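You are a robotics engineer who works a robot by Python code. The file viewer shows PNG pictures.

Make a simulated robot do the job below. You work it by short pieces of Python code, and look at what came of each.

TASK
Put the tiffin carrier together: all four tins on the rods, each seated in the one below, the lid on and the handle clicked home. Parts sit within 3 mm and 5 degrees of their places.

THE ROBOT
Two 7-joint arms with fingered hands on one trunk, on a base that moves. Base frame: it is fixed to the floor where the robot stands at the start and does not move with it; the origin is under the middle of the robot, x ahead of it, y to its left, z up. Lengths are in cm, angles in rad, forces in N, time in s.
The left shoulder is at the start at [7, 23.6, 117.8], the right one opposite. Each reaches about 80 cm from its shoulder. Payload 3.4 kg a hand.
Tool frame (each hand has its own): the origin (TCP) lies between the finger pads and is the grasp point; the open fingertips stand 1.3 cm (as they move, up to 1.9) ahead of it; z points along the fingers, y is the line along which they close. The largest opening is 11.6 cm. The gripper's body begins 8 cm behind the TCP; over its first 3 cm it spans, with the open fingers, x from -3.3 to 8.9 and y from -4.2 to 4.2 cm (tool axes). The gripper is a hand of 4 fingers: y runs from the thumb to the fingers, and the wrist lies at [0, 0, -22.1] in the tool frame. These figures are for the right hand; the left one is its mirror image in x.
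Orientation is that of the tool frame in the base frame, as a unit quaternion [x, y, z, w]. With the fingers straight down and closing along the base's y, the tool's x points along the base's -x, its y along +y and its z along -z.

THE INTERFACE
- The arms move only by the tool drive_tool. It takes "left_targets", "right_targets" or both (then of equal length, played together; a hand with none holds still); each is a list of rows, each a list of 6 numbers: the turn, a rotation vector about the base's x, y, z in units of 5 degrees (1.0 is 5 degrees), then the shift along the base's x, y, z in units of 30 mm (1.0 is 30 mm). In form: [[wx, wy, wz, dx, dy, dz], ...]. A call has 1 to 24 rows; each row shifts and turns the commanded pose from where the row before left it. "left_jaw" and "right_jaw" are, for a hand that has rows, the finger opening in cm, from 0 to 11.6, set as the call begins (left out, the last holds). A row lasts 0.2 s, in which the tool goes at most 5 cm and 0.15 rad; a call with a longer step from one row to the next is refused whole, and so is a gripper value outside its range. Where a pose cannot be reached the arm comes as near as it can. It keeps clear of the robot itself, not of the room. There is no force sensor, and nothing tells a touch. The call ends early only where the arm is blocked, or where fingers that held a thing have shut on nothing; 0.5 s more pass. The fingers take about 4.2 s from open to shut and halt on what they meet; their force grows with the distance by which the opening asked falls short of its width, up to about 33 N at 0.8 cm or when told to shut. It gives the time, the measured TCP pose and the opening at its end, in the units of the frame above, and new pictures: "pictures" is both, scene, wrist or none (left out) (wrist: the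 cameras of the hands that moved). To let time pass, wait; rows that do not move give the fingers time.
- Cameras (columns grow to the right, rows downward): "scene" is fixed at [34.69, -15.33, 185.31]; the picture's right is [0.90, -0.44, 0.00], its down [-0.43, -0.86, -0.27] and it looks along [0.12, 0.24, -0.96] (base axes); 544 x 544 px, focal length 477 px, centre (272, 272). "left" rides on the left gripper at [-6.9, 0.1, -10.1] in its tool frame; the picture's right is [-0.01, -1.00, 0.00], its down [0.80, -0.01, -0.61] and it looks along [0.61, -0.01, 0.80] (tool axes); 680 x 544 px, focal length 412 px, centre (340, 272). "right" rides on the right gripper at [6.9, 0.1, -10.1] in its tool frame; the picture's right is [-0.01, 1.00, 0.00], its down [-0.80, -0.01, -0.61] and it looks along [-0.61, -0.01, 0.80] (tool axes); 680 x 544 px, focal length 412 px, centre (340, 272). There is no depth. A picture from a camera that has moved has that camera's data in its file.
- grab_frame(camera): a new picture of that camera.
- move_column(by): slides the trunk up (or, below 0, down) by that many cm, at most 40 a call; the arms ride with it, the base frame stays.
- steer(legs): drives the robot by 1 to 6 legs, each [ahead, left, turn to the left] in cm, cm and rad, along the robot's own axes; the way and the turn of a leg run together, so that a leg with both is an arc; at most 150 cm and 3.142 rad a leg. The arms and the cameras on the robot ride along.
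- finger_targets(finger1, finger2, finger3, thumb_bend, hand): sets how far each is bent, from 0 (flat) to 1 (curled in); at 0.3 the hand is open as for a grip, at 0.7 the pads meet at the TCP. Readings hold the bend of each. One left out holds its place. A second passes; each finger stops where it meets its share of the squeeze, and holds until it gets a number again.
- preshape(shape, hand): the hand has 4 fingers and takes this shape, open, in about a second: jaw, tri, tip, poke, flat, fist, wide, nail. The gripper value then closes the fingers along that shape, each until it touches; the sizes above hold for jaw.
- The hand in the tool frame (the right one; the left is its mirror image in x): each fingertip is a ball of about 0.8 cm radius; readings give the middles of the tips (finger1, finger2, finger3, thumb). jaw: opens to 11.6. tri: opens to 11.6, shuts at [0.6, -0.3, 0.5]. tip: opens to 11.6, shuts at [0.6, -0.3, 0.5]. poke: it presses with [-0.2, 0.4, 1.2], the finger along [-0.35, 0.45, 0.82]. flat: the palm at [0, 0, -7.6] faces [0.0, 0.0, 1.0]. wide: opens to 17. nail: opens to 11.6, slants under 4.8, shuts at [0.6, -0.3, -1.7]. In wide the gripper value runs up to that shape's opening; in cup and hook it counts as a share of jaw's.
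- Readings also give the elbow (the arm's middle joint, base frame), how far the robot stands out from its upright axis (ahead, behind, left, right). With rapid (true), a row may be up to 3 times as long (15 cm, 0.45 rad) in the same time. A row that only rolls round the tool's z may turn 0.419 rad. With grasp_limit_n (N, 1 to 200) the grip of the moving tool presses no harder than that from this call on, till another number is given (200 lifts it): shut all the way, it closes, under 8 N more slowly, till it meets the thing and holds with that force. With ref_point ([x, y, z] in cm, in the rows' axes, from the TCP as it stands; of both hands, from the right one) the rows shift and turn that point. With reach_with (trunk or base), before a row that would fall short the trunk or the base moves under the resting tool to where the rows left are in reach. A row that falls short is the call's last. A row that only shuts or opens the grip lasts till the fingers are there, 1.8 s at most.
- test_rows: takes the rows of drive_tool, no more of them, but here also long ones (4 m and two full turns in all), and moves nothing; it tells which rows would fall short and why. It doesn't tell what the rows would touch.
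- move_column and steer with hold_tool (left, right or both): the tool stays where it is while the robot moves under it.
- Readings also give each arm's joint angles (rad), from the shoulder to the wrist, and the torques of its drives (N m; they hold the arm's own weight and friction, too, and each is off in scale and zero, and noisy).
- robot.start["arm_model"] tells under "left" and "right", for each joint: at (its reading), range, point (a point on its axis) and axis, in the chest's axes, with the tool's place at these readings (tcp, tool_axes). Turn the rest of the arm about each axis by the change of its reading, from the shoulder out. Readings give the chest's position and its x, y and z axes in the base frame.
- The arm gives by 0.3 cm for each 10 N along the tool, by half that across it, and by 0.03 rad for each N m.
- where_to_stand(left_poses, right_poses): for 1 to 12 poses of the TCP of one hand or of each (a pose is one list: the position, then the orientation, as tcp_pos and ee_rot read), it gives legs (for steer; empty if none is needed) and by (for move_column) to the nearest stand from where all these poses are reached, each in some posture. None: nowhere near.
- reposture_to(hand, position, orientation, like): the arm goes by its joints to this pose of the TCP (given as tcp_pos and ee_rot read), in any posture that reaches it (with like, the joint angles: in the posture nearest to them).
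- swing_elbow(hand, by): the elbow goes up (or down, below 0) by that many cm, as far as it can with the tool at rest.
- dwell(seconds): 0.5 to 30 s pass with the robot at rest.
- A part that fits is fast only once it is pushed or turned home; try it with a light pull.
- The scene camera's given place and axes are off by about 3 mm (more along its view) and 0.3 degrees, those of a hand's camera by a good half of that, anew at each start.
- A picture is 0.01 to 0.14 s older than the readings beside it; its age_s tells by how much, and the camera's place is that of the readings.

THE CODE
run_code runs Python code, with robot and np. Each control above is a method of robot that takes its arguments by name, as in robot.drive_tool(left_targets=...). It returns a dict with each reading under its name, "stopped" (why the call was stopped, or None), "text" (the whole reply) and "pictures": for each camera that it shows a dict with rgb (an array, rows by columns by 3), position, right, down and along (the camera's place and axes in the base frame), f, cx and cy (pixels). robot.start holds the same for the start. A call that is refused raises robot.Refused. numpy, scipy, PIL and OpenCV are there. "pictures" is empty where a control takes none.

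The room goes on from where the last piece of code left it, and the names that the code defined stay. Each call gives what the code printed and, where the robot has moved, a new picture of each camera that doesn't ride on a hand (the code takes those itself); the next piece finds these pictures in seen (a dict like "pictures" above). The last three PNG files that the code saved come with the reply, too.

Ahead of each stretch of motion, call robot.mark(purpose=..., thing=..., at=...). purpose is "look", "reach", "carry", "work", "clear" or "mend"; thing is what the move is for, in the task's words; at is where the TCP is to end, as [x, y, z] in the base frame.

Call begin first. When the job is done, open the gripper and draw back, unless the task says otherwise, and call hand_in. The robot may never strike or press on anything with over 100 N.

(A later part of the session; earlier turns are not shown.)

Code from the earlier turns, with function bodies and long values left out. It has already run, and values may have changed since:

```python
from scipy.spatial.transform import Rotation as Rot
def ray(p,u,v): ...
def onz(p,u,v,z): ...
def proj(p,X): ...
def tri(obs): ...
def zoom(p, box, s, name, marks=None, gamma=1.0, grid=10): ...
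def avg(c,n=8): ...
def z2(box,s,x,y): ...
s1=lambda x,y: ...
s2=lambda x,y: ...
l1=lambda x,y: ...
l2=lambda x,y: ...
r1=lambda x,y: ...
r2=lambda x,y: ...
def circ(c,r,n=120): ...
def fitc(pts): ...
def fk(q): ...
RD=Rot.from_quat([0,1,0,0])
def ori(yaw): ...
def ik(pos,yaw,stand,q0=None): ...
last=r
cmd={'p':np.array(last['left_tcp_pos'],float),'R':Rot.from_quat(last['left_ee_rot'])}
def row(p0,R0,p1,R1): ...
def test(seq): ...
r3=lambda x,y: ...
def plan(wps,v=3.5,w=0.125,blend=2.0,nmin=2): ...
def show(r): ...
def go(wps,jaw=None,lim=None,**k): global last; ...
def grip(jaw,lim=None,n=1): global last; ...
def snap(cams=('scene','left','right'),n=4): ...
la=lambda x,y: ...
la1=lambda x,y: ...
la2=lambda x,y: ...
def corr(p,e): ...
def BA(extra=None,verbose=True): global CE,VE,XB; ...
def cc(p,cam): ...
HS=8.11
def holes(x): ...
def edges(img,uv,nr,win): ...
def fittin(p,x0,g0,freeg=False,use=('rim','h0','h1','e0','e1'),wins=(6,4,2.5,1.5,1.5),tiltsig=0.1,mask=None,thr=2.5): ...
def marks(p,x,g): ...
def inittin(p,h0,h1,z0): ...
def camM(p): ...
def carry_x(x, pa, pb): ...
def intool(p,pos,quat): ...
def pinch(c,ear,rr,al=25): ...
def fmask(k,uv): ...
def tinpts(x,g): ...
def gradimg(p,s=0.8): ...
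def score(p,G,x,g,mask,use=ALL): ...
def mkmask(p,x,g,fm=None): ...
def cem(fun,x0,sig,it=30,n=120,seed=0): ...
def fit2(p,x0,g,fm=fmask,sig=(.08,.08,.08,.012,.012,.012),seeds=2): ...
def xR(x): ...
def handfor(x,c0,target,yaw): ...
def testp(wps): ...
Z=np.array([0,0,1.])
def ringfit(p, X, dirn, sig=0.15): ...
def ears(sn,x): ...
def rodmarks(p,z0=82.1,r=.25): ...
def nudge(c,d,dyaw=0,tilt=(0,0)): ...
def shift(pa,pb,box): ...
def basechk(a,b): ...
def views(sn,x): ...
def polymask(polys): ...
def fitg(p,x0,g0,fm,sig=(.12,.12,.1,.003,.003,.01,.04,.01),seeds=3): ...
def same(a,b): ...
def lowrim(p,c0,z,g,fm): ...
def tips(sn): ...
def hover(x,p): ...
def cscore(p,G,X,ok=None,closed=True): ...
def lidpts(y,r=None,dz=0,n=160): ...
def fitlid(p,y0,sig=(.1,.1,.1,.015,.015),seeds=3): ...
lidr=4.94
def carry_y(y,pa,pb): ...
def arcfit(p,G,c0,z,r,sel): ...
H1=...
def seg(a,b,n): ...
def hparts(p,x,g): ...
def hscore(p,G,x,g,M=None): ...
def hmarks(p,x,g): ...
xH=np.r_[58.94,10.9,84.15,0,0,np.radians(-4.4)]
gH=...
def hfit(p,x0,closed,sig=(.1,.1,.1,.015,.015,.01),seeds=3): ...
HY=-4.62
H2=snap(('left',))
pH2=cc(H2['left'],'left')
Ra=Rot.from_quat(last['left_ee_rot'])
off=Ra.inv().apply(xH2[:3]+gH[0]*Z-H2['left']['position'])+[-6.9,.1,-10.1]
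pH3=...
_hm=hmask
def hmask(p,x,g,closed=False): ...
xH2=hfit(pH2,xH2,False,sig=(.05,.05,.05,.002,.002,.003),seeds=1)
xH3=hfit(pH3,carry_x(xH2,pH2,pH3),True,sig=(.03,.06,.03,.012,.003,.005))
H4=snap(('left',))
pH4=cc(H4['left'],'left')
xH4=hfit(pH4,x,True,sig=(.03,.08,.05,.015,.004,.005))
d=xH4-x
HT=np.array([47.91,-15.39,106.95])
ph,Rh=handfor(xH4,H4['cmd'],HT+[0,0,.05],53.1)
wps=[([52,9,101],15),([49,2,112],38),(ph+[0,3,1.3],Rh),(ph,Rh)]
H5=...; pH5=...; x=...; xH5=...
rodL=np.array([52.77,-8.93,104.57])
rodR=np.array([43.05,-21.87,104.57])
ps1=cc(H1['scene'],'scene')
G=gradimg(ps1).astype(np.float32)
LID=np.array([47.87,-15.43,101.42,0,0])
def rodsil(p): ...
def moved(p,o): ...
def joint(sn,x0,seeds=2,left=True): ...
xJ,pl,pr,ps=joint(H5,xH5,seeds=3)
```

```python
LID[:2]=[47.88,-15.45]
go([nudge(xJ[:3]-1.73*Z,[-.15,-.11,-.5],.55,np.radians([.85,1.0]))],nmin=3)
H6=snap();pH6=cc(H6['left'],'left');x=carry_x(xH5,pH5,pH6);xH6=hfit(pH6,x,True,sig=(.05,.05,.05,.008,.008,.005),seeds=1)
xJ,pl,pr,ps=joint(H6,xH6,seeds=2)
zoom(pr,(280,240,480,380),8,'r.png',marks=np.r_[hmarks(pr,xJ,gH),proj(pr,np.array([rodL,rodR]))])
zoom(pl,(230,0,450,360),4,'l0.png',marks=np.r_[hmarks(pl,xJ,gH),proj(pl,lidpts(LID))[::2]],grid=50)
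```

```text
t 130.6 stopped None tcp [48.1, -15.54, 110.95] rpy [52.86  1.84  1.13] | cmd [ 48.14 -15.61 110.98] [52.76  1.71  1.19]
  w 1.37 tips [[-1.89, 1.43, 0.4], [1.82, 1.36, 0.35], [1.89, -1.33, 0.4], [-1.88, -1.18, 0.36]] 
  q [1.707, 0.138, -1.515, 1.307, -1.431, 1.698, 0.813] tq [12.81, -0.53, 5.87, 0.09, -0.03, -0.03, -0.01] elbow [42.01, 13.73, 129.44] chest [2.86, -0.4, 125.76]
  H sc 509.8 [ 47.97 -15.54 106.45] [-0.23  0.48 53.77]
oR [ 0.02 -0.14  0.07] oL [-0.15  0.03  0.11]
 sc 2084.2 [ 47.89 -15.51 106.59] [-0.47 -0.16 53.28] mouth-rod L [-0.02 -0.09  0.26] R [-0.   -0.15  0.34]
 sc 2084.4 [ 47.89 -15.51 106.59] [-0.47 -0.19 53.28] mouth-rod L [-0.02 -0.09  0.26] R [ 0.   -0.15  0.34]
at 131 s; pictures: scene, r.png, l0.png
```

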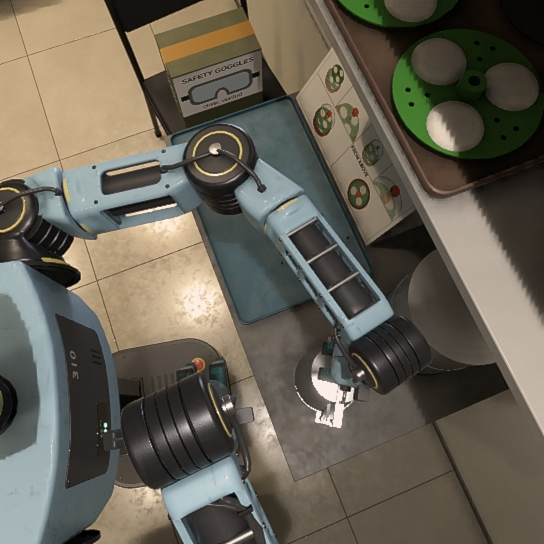

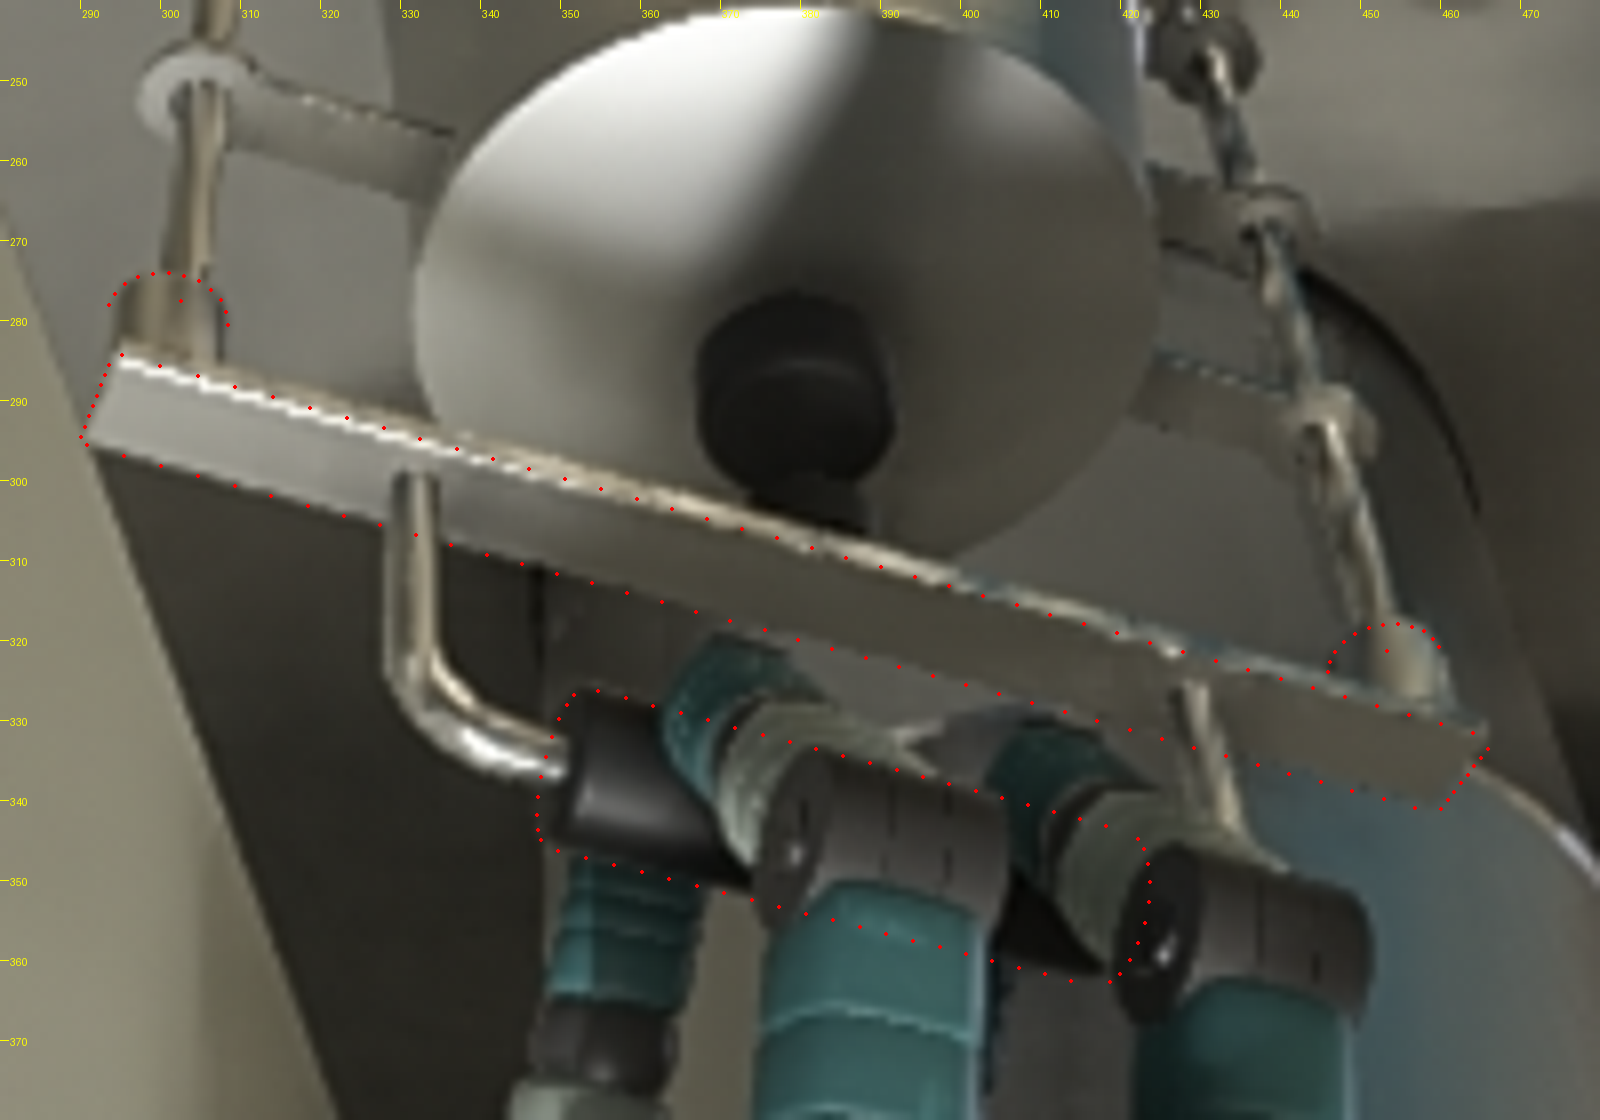

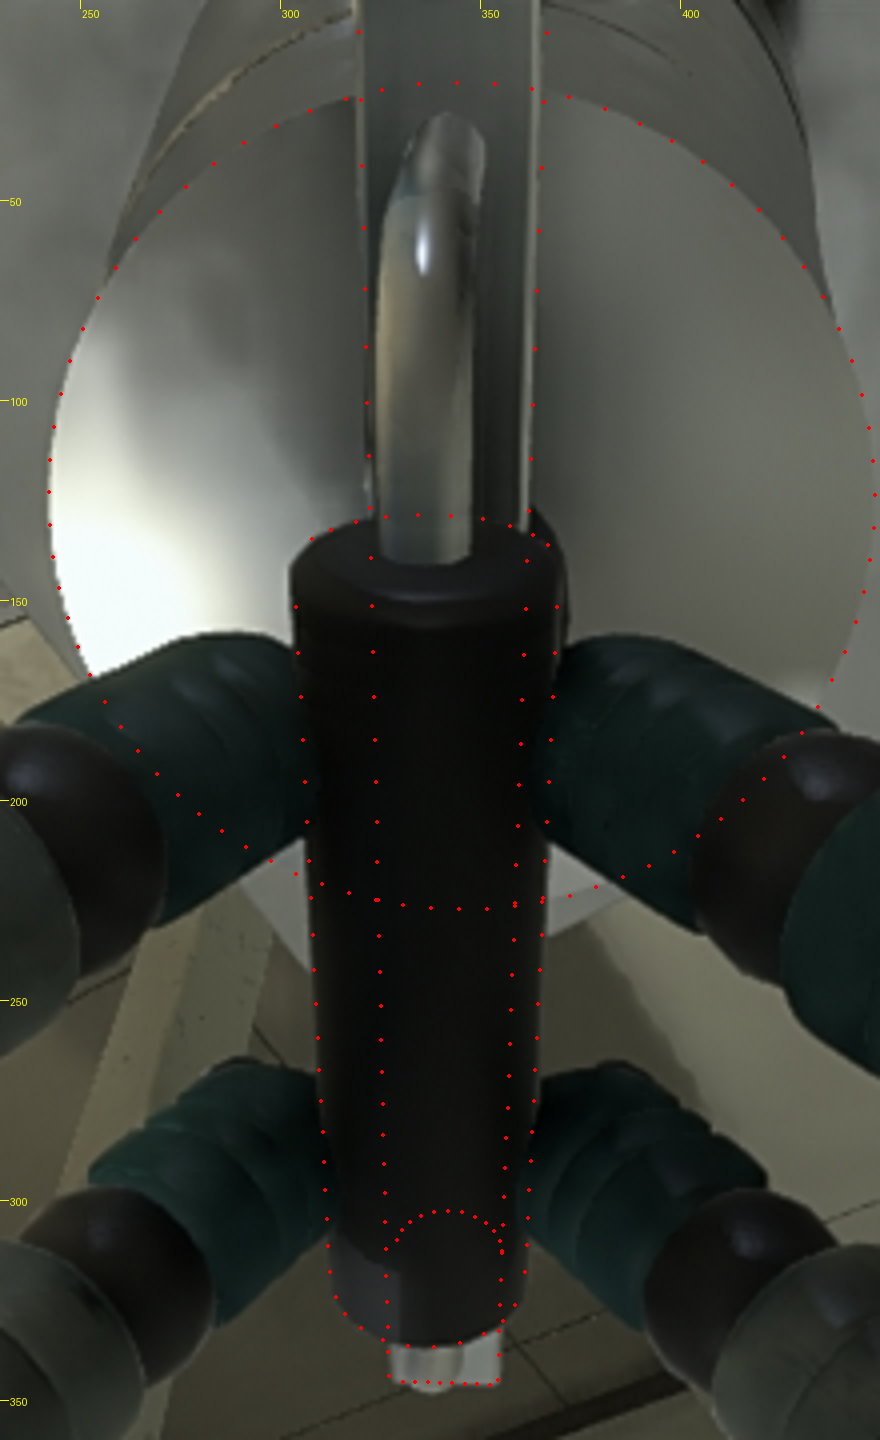

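```python
go([(cmd['p']+[.01,.07,-.1],cmd['R']),(cmd['p']+[.01,.07,-1.05],cmd['R'])],v=.3,blend=0)
def hstep(prev,xprev):
    sn=snap();p0=cc(prev['left'],'left');p1=cc(sn['left'],'left');x=carry_x(xprev,p0,p1);xn=hfit(p1,x,True,sig=(.05,.05,.08,.008,.008,.005),seeds=1)
    d=xn-x;print('in hand',d[:3].round(2),np.degrees(d[3:]).round(2),'bar px',shift(prev['left'],sn['left'],(300,120,375,160)),shift(prev['left'],sn['left'],(310,322,365,352)))
    xJ,pl,pr,ps=joint(sn,xn,seeds=1)
    zoom(pr,(280,220,480,380),8,'r.png');zoom(pl,(200,0,480,380),3,'l0.png',grid=50)
    return sn,xn,xJ
H7,xH7,xJ=hstep(H6,xH6)
```

```text
t 132.2 stopped None tcp [48.09, -15.43, 109.85] rpy [52.86  1.84  1.13] | cmd [ 48.15 -15.54 109.93] [52.76  1.71  1.19]
  w 1.36 tips [[-1.95, 1.44, 0.42], [1.82, 1.36, 0.35], [1.89, -1.33, 0.4], [-1.78, -1.18, 0.38]] 
  q [1.689, 0.145, -1.525, 1.316, -1.443, 1.682, 0.813] tq [12.96, 0.46, 5.61, -0.07, -0.35, 0.0, -0.02] elbow [42.2, 13.86, 129.25] chest [2.82, -0.39, 125.76]
  H sc 533.4 [ 47.88 -15.33 105.4 ] [-0.38  0.49 52.99]
in hand [ 0.02 -0.04  0.01] [-0.19 -0.11 -0.71] bar px (array([1.01, 0.96], dtype=float32), 0.94) (array([-1.3 ,  0.63], dtype=float32), 0.97)
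oR [ 0.03 -0.12  0.07] oL [ 0.03 -0.11  0.12]
 sc 2115.6 [ 47.93 -15.4  105.57] [-0.13  0.33 52.93] mouth-rod L [ 0.04 -0.01 -0.77] R [-0.02 -0.01 -0.69]
at 132 s; pictures: scene, r.png, l0.png
```

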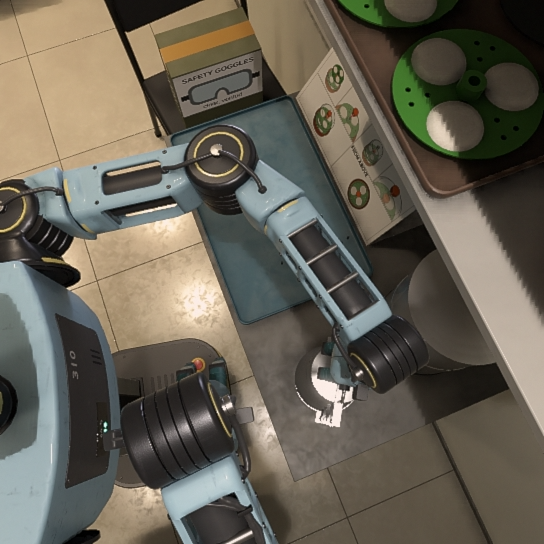

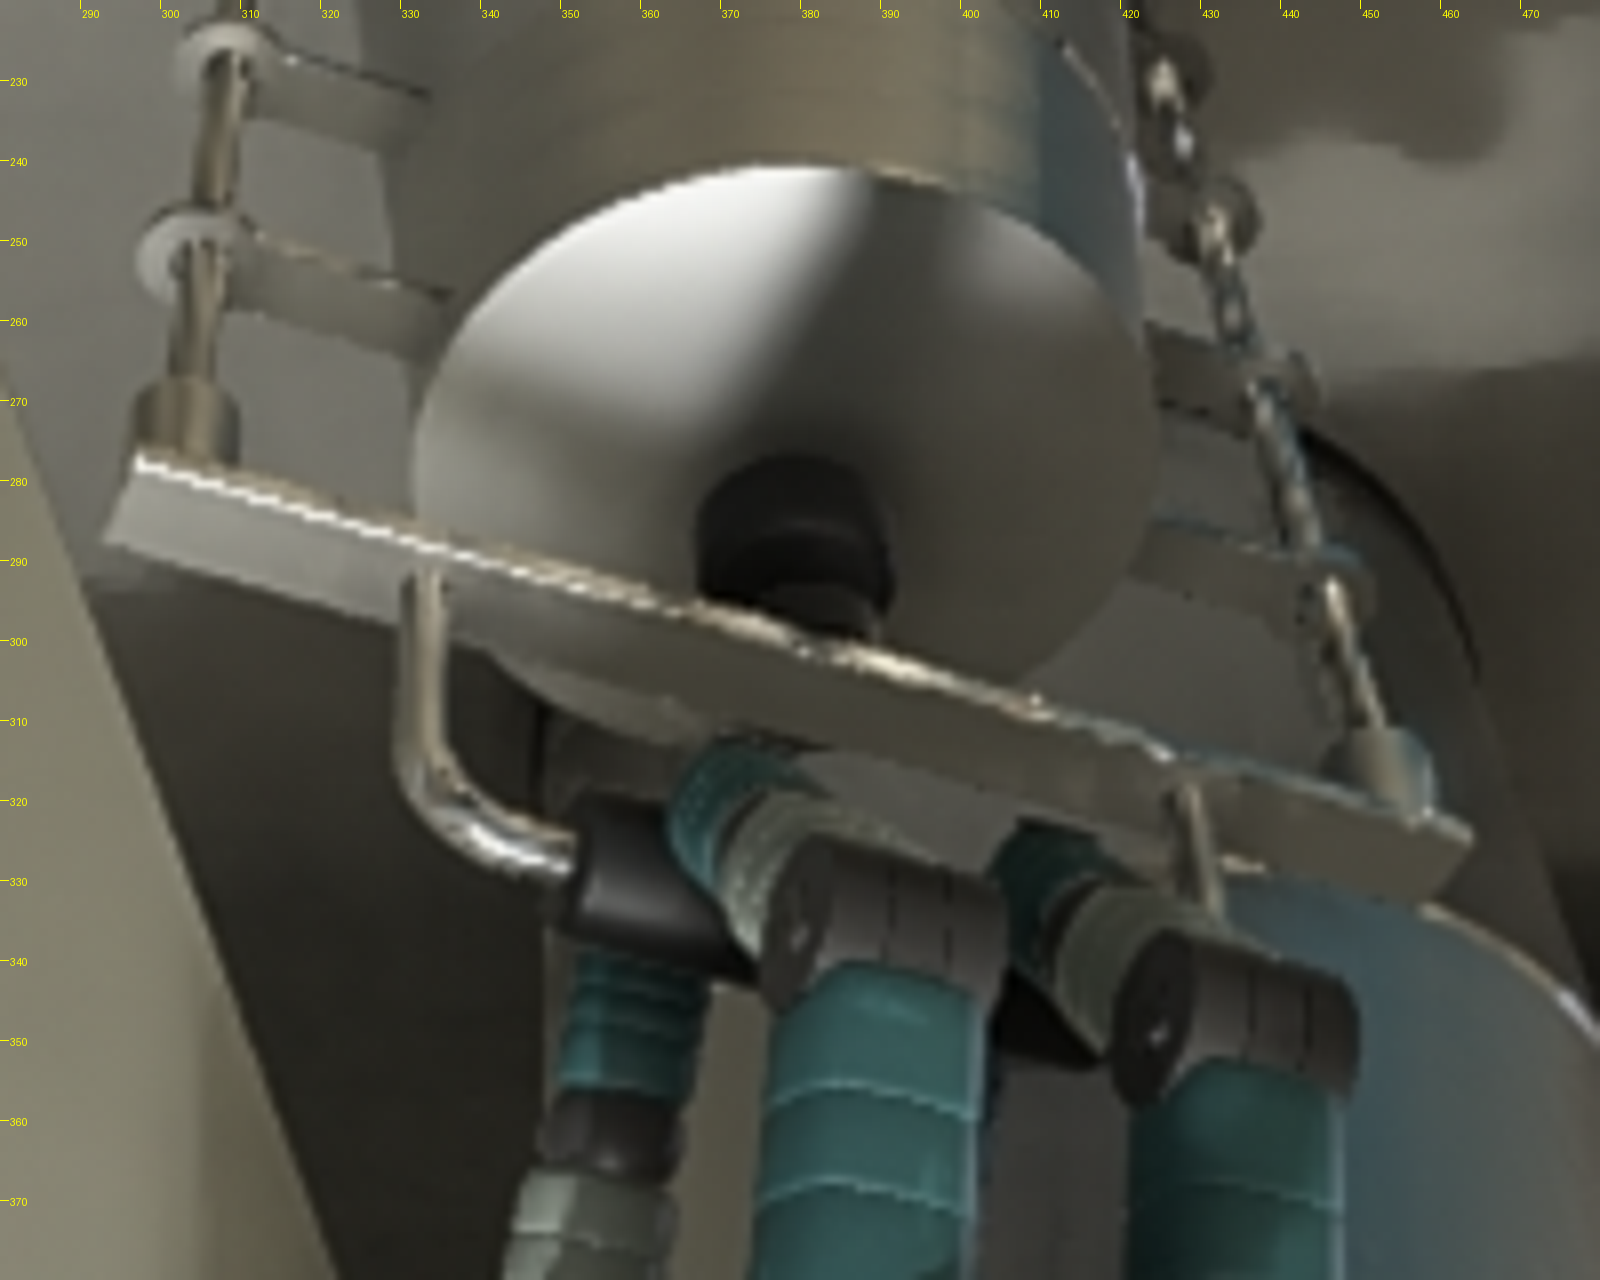

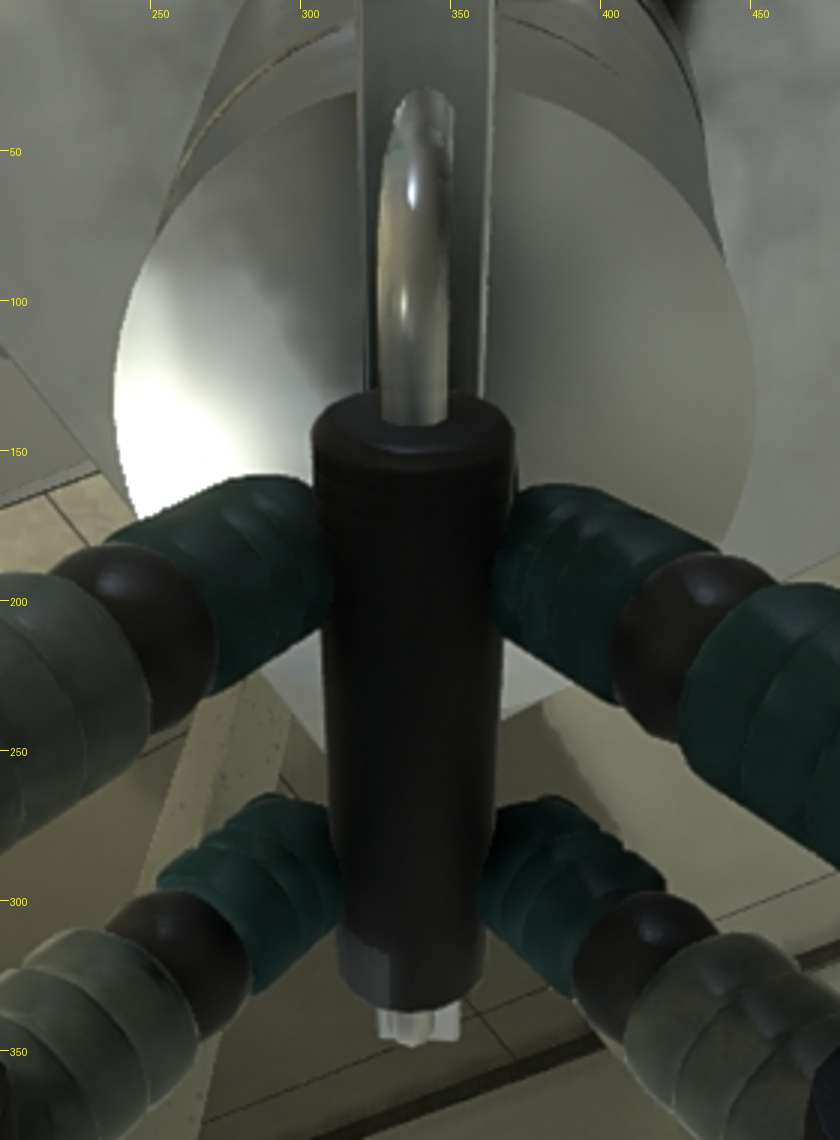

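```python
robot.mark(purpose='work',thing='handle',at=list(cmd['p']+[0,0,-.8]))
go([(cmd['p']+[0,0,-1.35],cmd['R'])],v=.3)
H8,xH8,xJ=hstep(H7,xH7)
```

```text
t 133.9 stopped None tcp [47.86, -15.4, 109.16] rpy [52.71  1.69  0.83] | cmd [ 48.15 -15.54 108.58] [52.76  1.71  1.19]
  w 1.42 tips [[-1.95, 1.44, 0.42], [1.82, 1.36, 0.35], [1.89, -1.33, 0.4], [-1.94, -1.35, 0.32]] 
  q [1.676, 0.147, -1.534, 1.323, -1.454, 1.665, 0.813] tq [6.39, -0.72, 1.41, 0.85, -0.18, -0.47, 0.09] elbow [42.27, 14.28, 128.7] chest [2.72, -0.27, 125.78]
  H sc 527.5 [ 47.89 -15.48 104.84] [-0.76 -0.18 53.08]
in hand [ 0.05 -0.01  0.08] [-0.11 -0.47  0.04] bar px (array([0.29, 0.63], dtype=float32), 0.98) (array([0.85, 1.22], dtype=float32), 0.97)
oR [-0.02  0.02 -0.  ] oL [-0.05  0.04  0.06]
 sc 2124.6 [ 47.87 -15.38 104.96] [-0.27 -0.33 52.83] mouth-rod L [ 0.01 -0.   -1.34] R [-0.07  0.01 -1.34]
at 134 s; pictures: scene, r.png, l0.png
```

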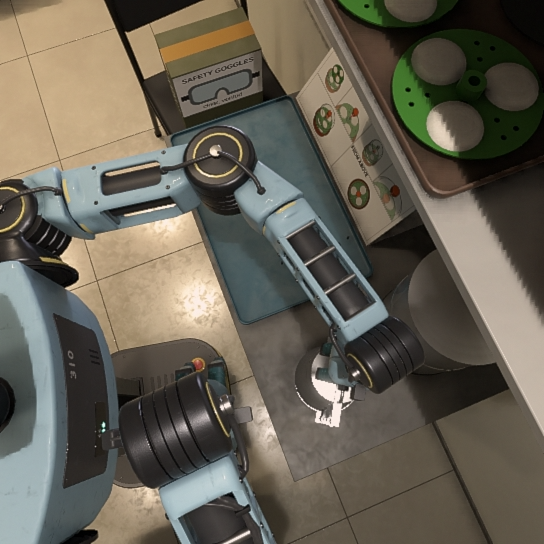

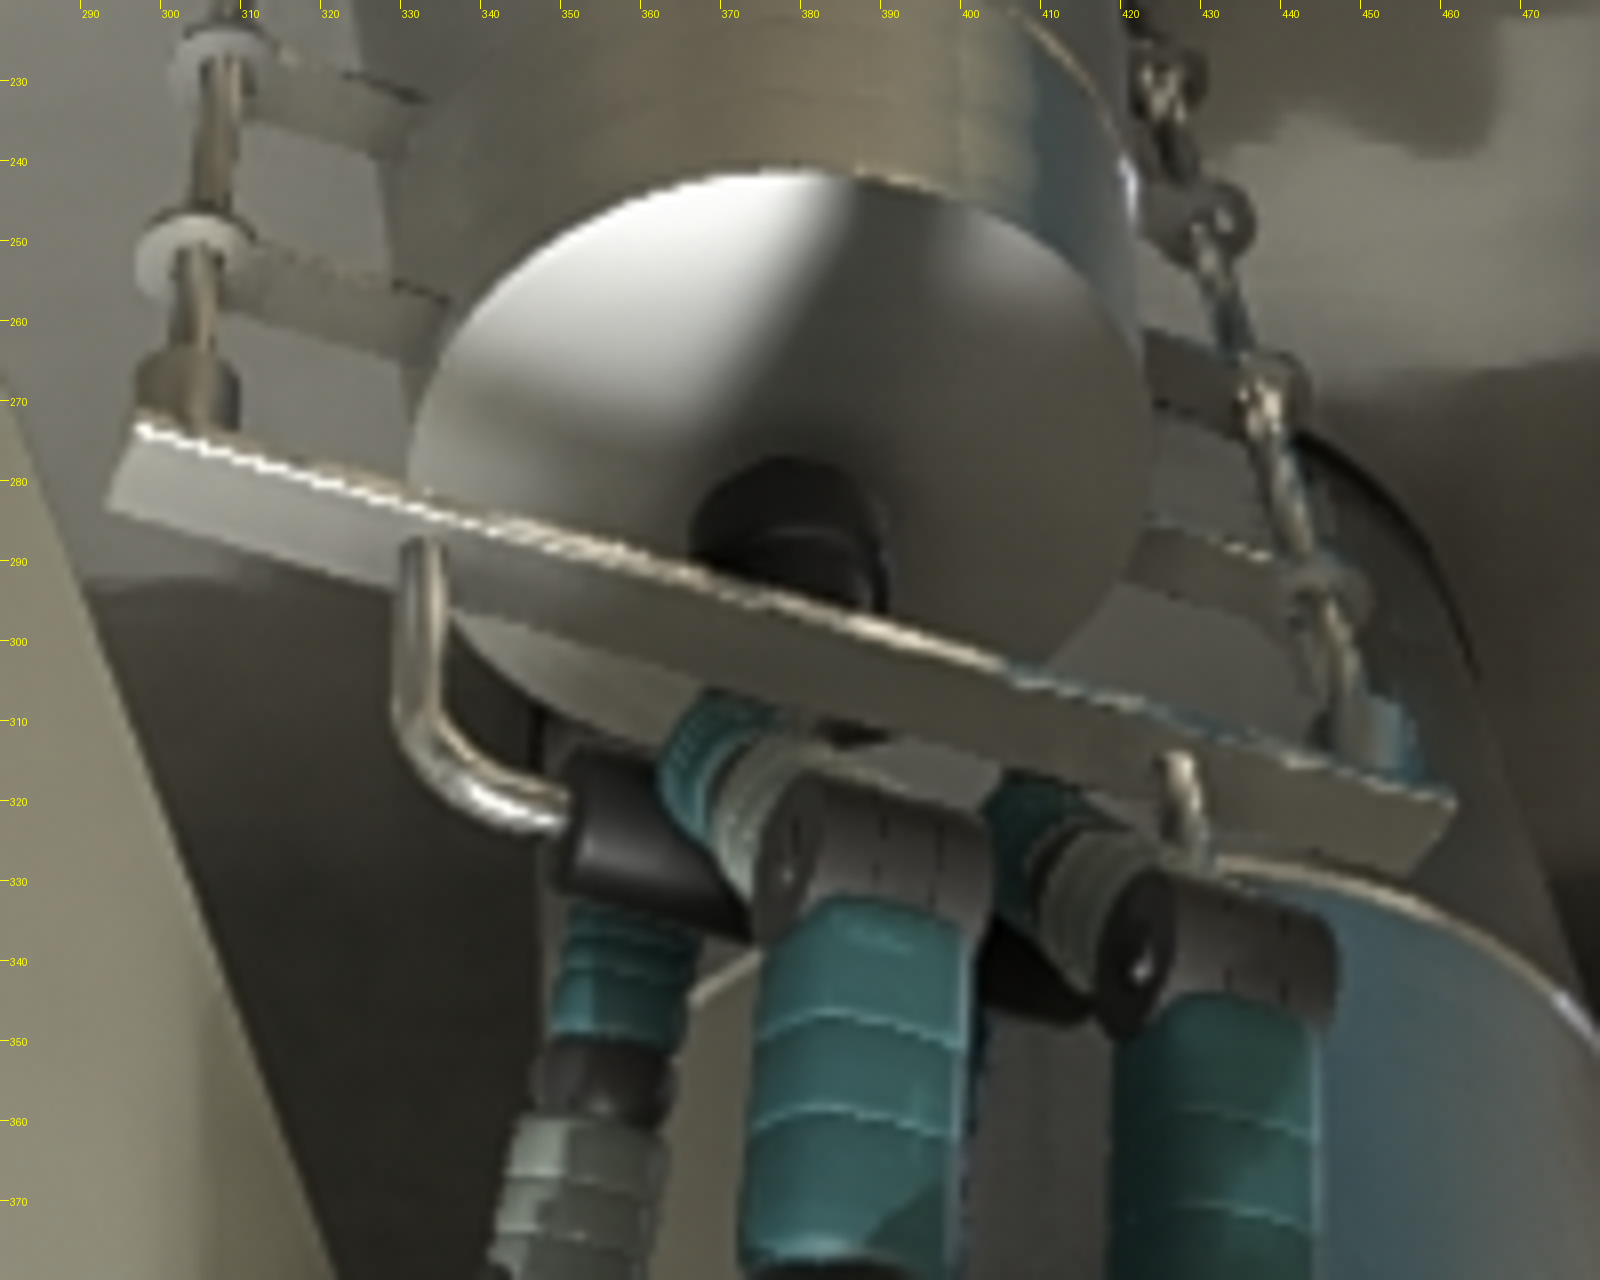

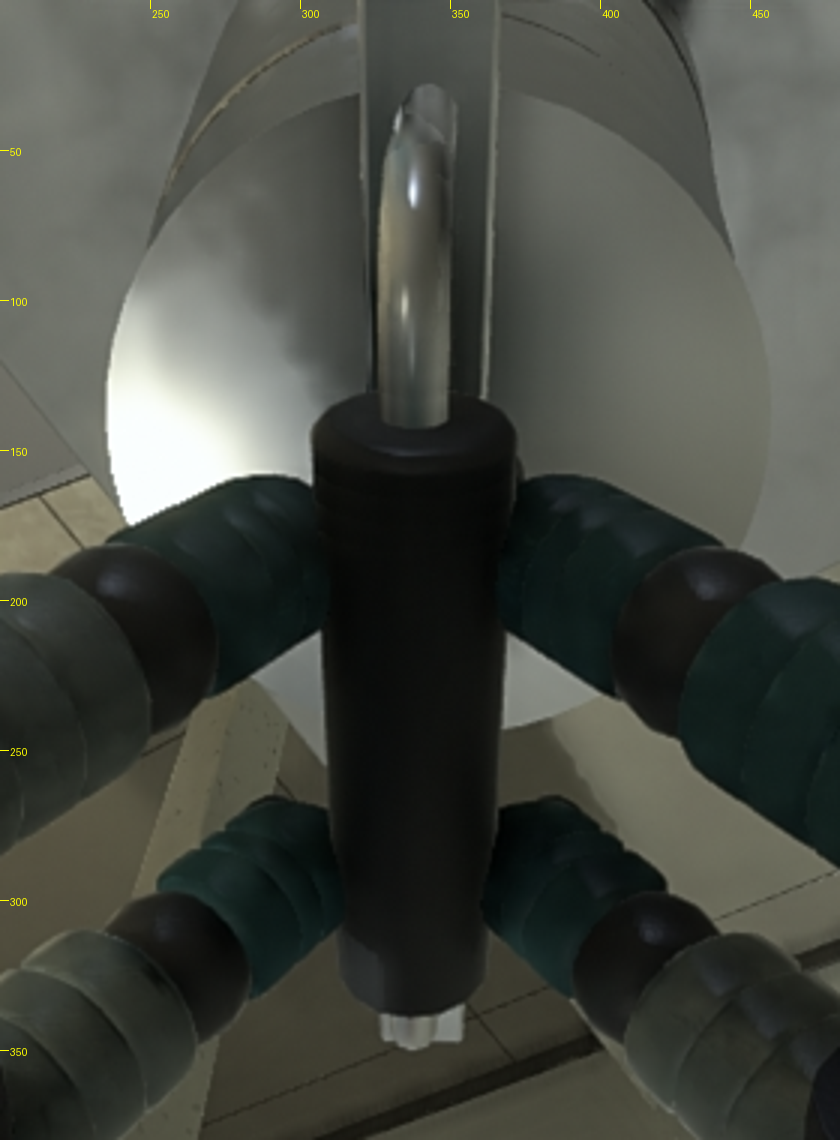

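```python
go([(cmd['p']+[0,0,-.5],cmd['R'])],v=.3)
H9,xH9,xJ=hstep(H8,xH8)
def rel(a,b):
    print('plate R',shift(a['right'],b['right'],(288,268,325,290)),'ear R',shift(a['right'],b['right'],(294,243,325,261)),'plate L',shift(a['right'],b['right'],(440,312,468,334)),'lid',shift(a['right'],b['right'],(335,236,420,272)),'base tab',shift(a['right'],b['right'],(302,164,324,187)),'table',shift(a['right'],b['right'],(215,100,260,140)))
rel(H8,H9)
```

```text
t 135.1 stopped None tcp [48.07, -15.47, 109.17] rpy [52.71  1.64  0.72] | cmd [ 48.15 -15.54 108.08] [52.76  1.71  1.19]
  w 1.46 tips [[-1.87, 1.56, 0.34], [1.82, 1.36, 0.35], [1.88, -1.15, 0.4], [-1.87, -1.22, 0.32]] 
  q [1.674, 0.147, -1.536, 1.319, -1.457, 1.662, 0.81] tq [3.45, -0.72, -1.32, 1.01, 0.0, -0.04, 0.08] elbow [42.32, 13.87, 128.42] chest [2.66, -0.35, 125.67]
  H sc 525.4 [ 47.99 -15.46 104.81] [-0.7  -0.2  53.05]
in hand [-0.05  0.04  0.08] [0.12 0.08 0.03] bar px (array([-2.21,  0.99], dtype=float32), 0.98) (array([-1.25,  1.34], dtype=float32), 0.98)
oR [-0.05  0.04 -0.08] oL [-0.14  0.02  0.11]
 sc 2151.5 [ 47.88 -15.39 104.98] [-0.36 -0.33 52.82] mouth-rod L [ 0.02 -0.01 -1.33] R [-0.06  0.01 -1.31]
plate R (array([0.29, 0.22], dtype=float32), 0.93) ear R (array([0.41, 0.11], dtype=float32), 0.65) plate L (array([ 0.15, -0.04], dtype=float32), 0.95) lid (array([0.42, 0.22], dtype=float32), 0.99) base tab (array([0.31, 0.22], dtype=float32), 0.93) table (array([0.26, 0.25], dtype=float32), 0.93)
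at 135 s; pictures: scene, r.png, l0.png
```

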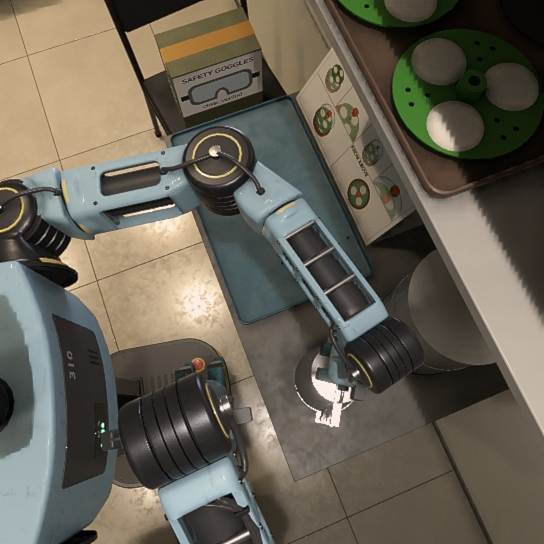

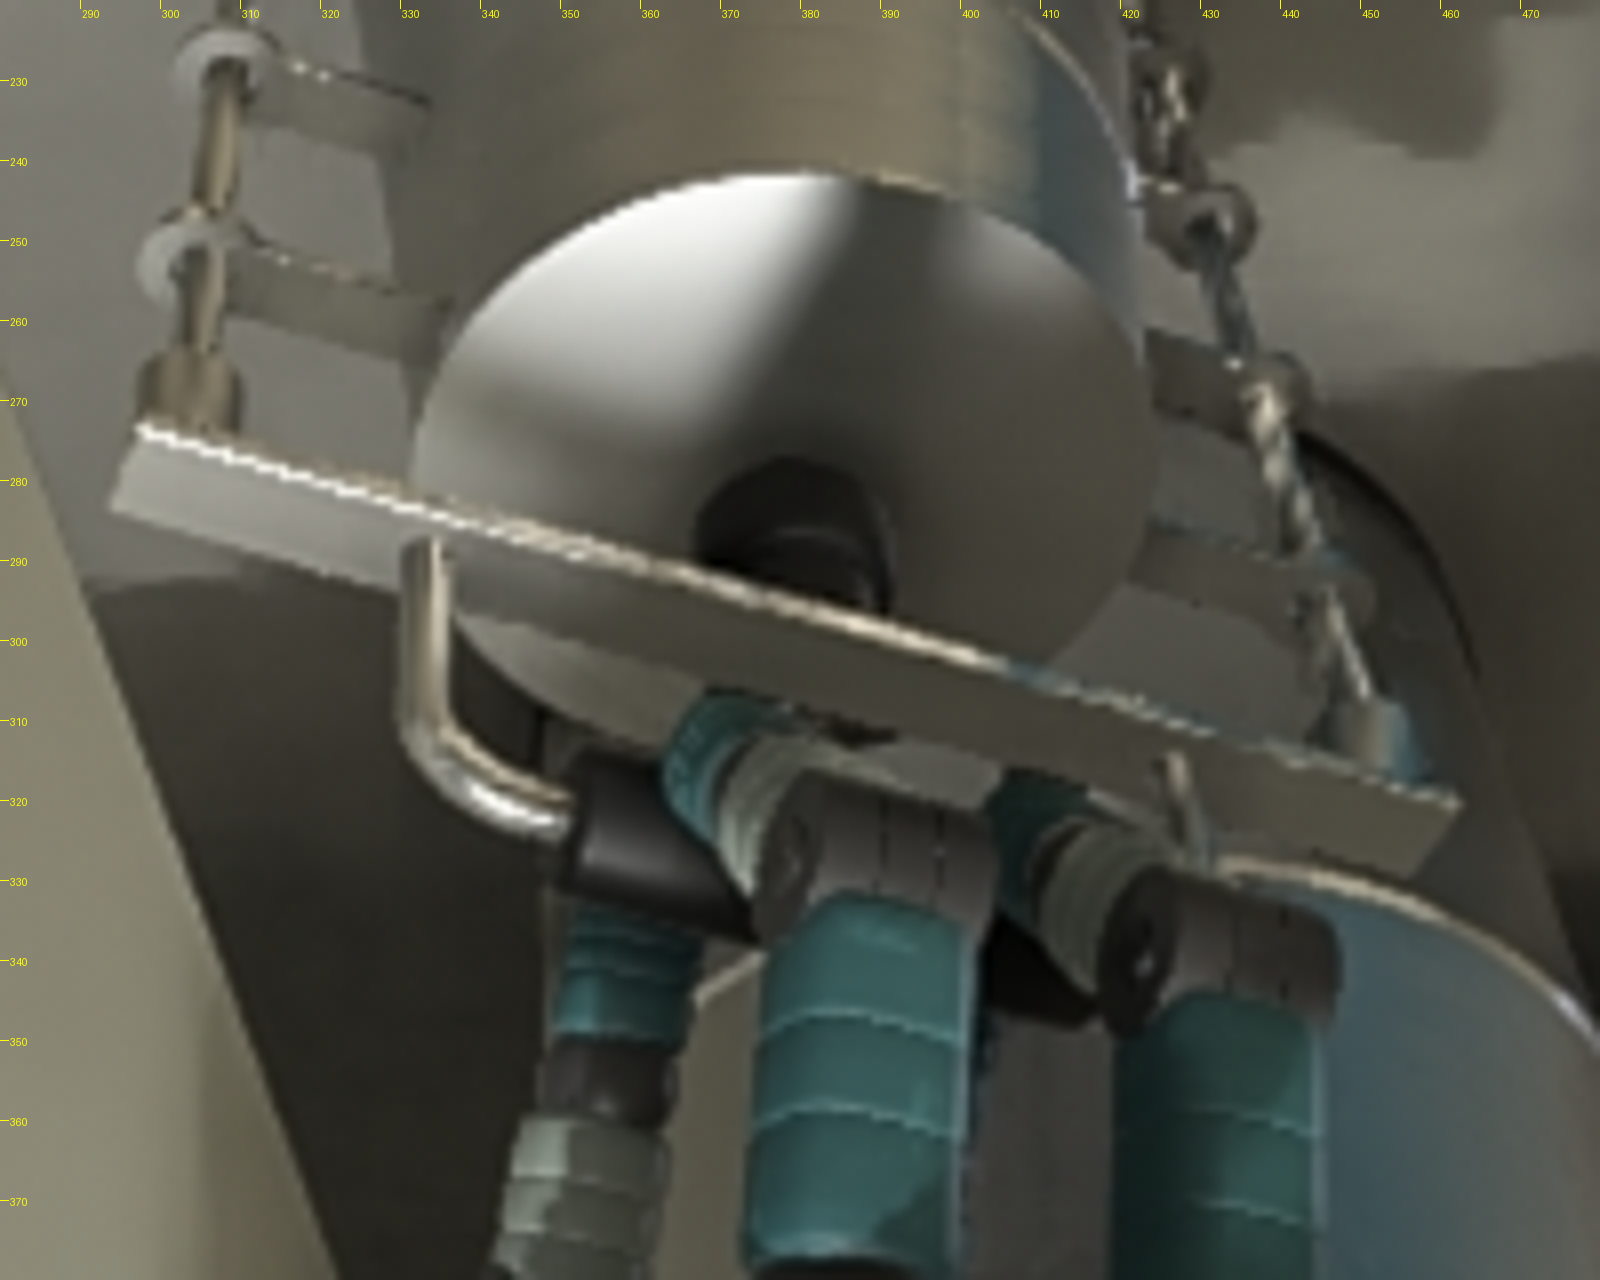

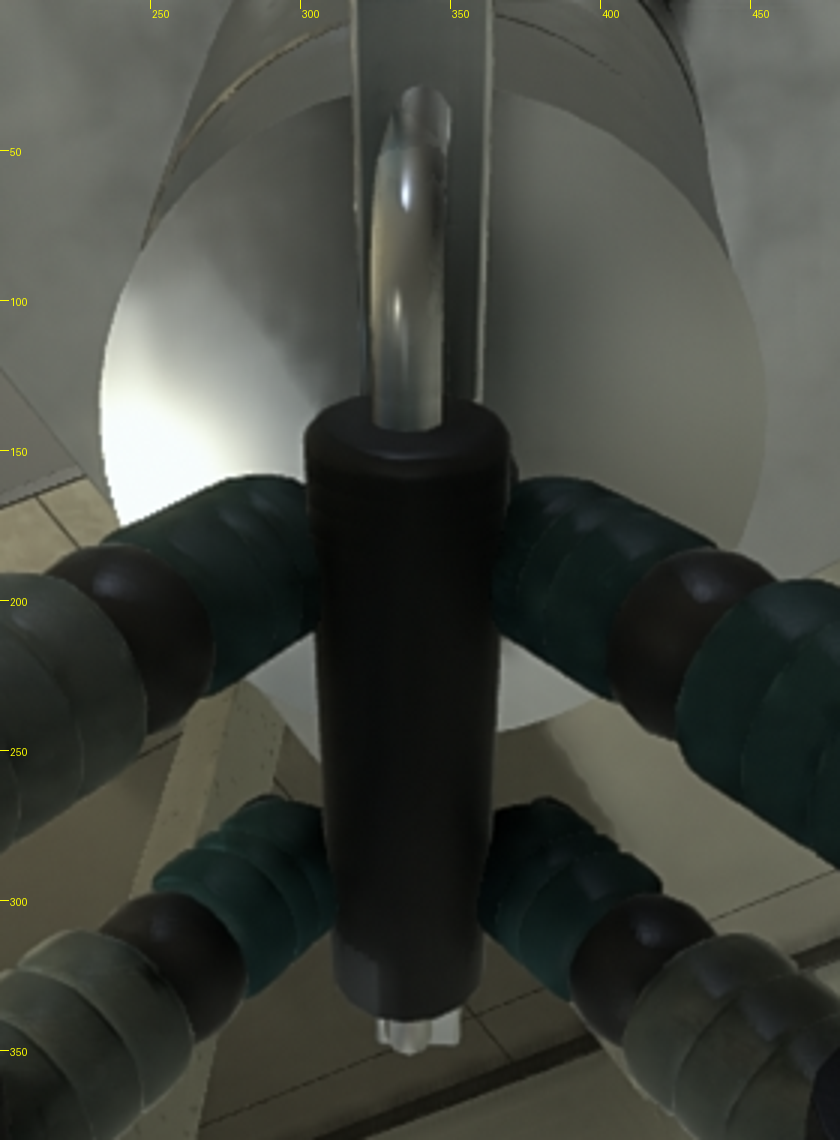

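```python
robot.mark(purpose='work',thing='handle',at=[*cmd['p'][:2],109.8])
go([([*cmd['p'][:2],109.8],cmd['R'])],v=.5)
H10,xH10,xJ=hstep(H9,xH9);rel(H9,H10);rel(H7,H10)
zoom(H10['right'],(280,130,480,380),6,'r.png')
```

```text
t 136.4 stopped None tcp [48.23, -15.37, 109.35] rpy [52.86  1.95  1.08] | cmd [ 48.15 -15.54 109.8 ] [52.76  1.71  1.19]
  w 1.44 tips [[-1.87, 1.56, 0.34], [1.88, 1.52, 0.35], [1.88, -1.15, 0.4], [-1.87, -1.22, 0.32]] 
  q [1.682, 0.148, -1.531, 1.326, -1.449, 1.674, 0.819] tq [17.61, 0.41, 8.76, -0.17, -0.02, 0.18, 0.02] elbow [42.28, 14.47, 128.94] chest [3.04, -0.44, 125.67]
  H sc 533.6 [ 48.03 -15.44 104.74] [-0.67  0.27 53.03]
in hand [-0.01 -0.01 -0.17] [-0.32  0.07 -0.09] bar px (array([ 0.17, -2.4 ], dtype=float32), 0.97) (array([-0.33, -3.24], dtype=float32), 0.94)
oR [-0.12  0.05 -0.08] oL [-0.16  0.01  0.12]
 sc 2144.9 [ 47.91 -15.38 104.92] [-0.33  0.05 52.83] mouth-rod L [ 0.04  0.01 -1.42] R [-0.04  0.02 -1.33]
plate R (array([ 0.8, -0.5], dtype=float32), 0.9) ear R (array([ 0.31, -0.29], dtype=float32), 0.62) plate L (array([ 1.49, -0.39], dtype=float32), 0.88) lid (array([ 1.03, -0.7 ], dtype=float32), 1.0) base tab (array([ 0.24, -0.68], dtype=float32), 0.93) table (array([-0.29, -1.09], dtype=float32), 0.99)
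plate R (array([ 1.33, -4.37], dtype=float32), 0.87) ear R (array([0.82, 0.  ], dtype=float32), 0.8) plate L (array([-1.21, -4.8 ], dtype=float32), 0.76) lid (array([0.44, 0.23], dtype=float32), 0.99) base tab (array([ 0.36, -0.15], dtype=float32), 0.89) table (array([-0.06, -0.39], dtype=float32), 0.92)
at 136 s; pictures: scene, l0.png, r.png
```

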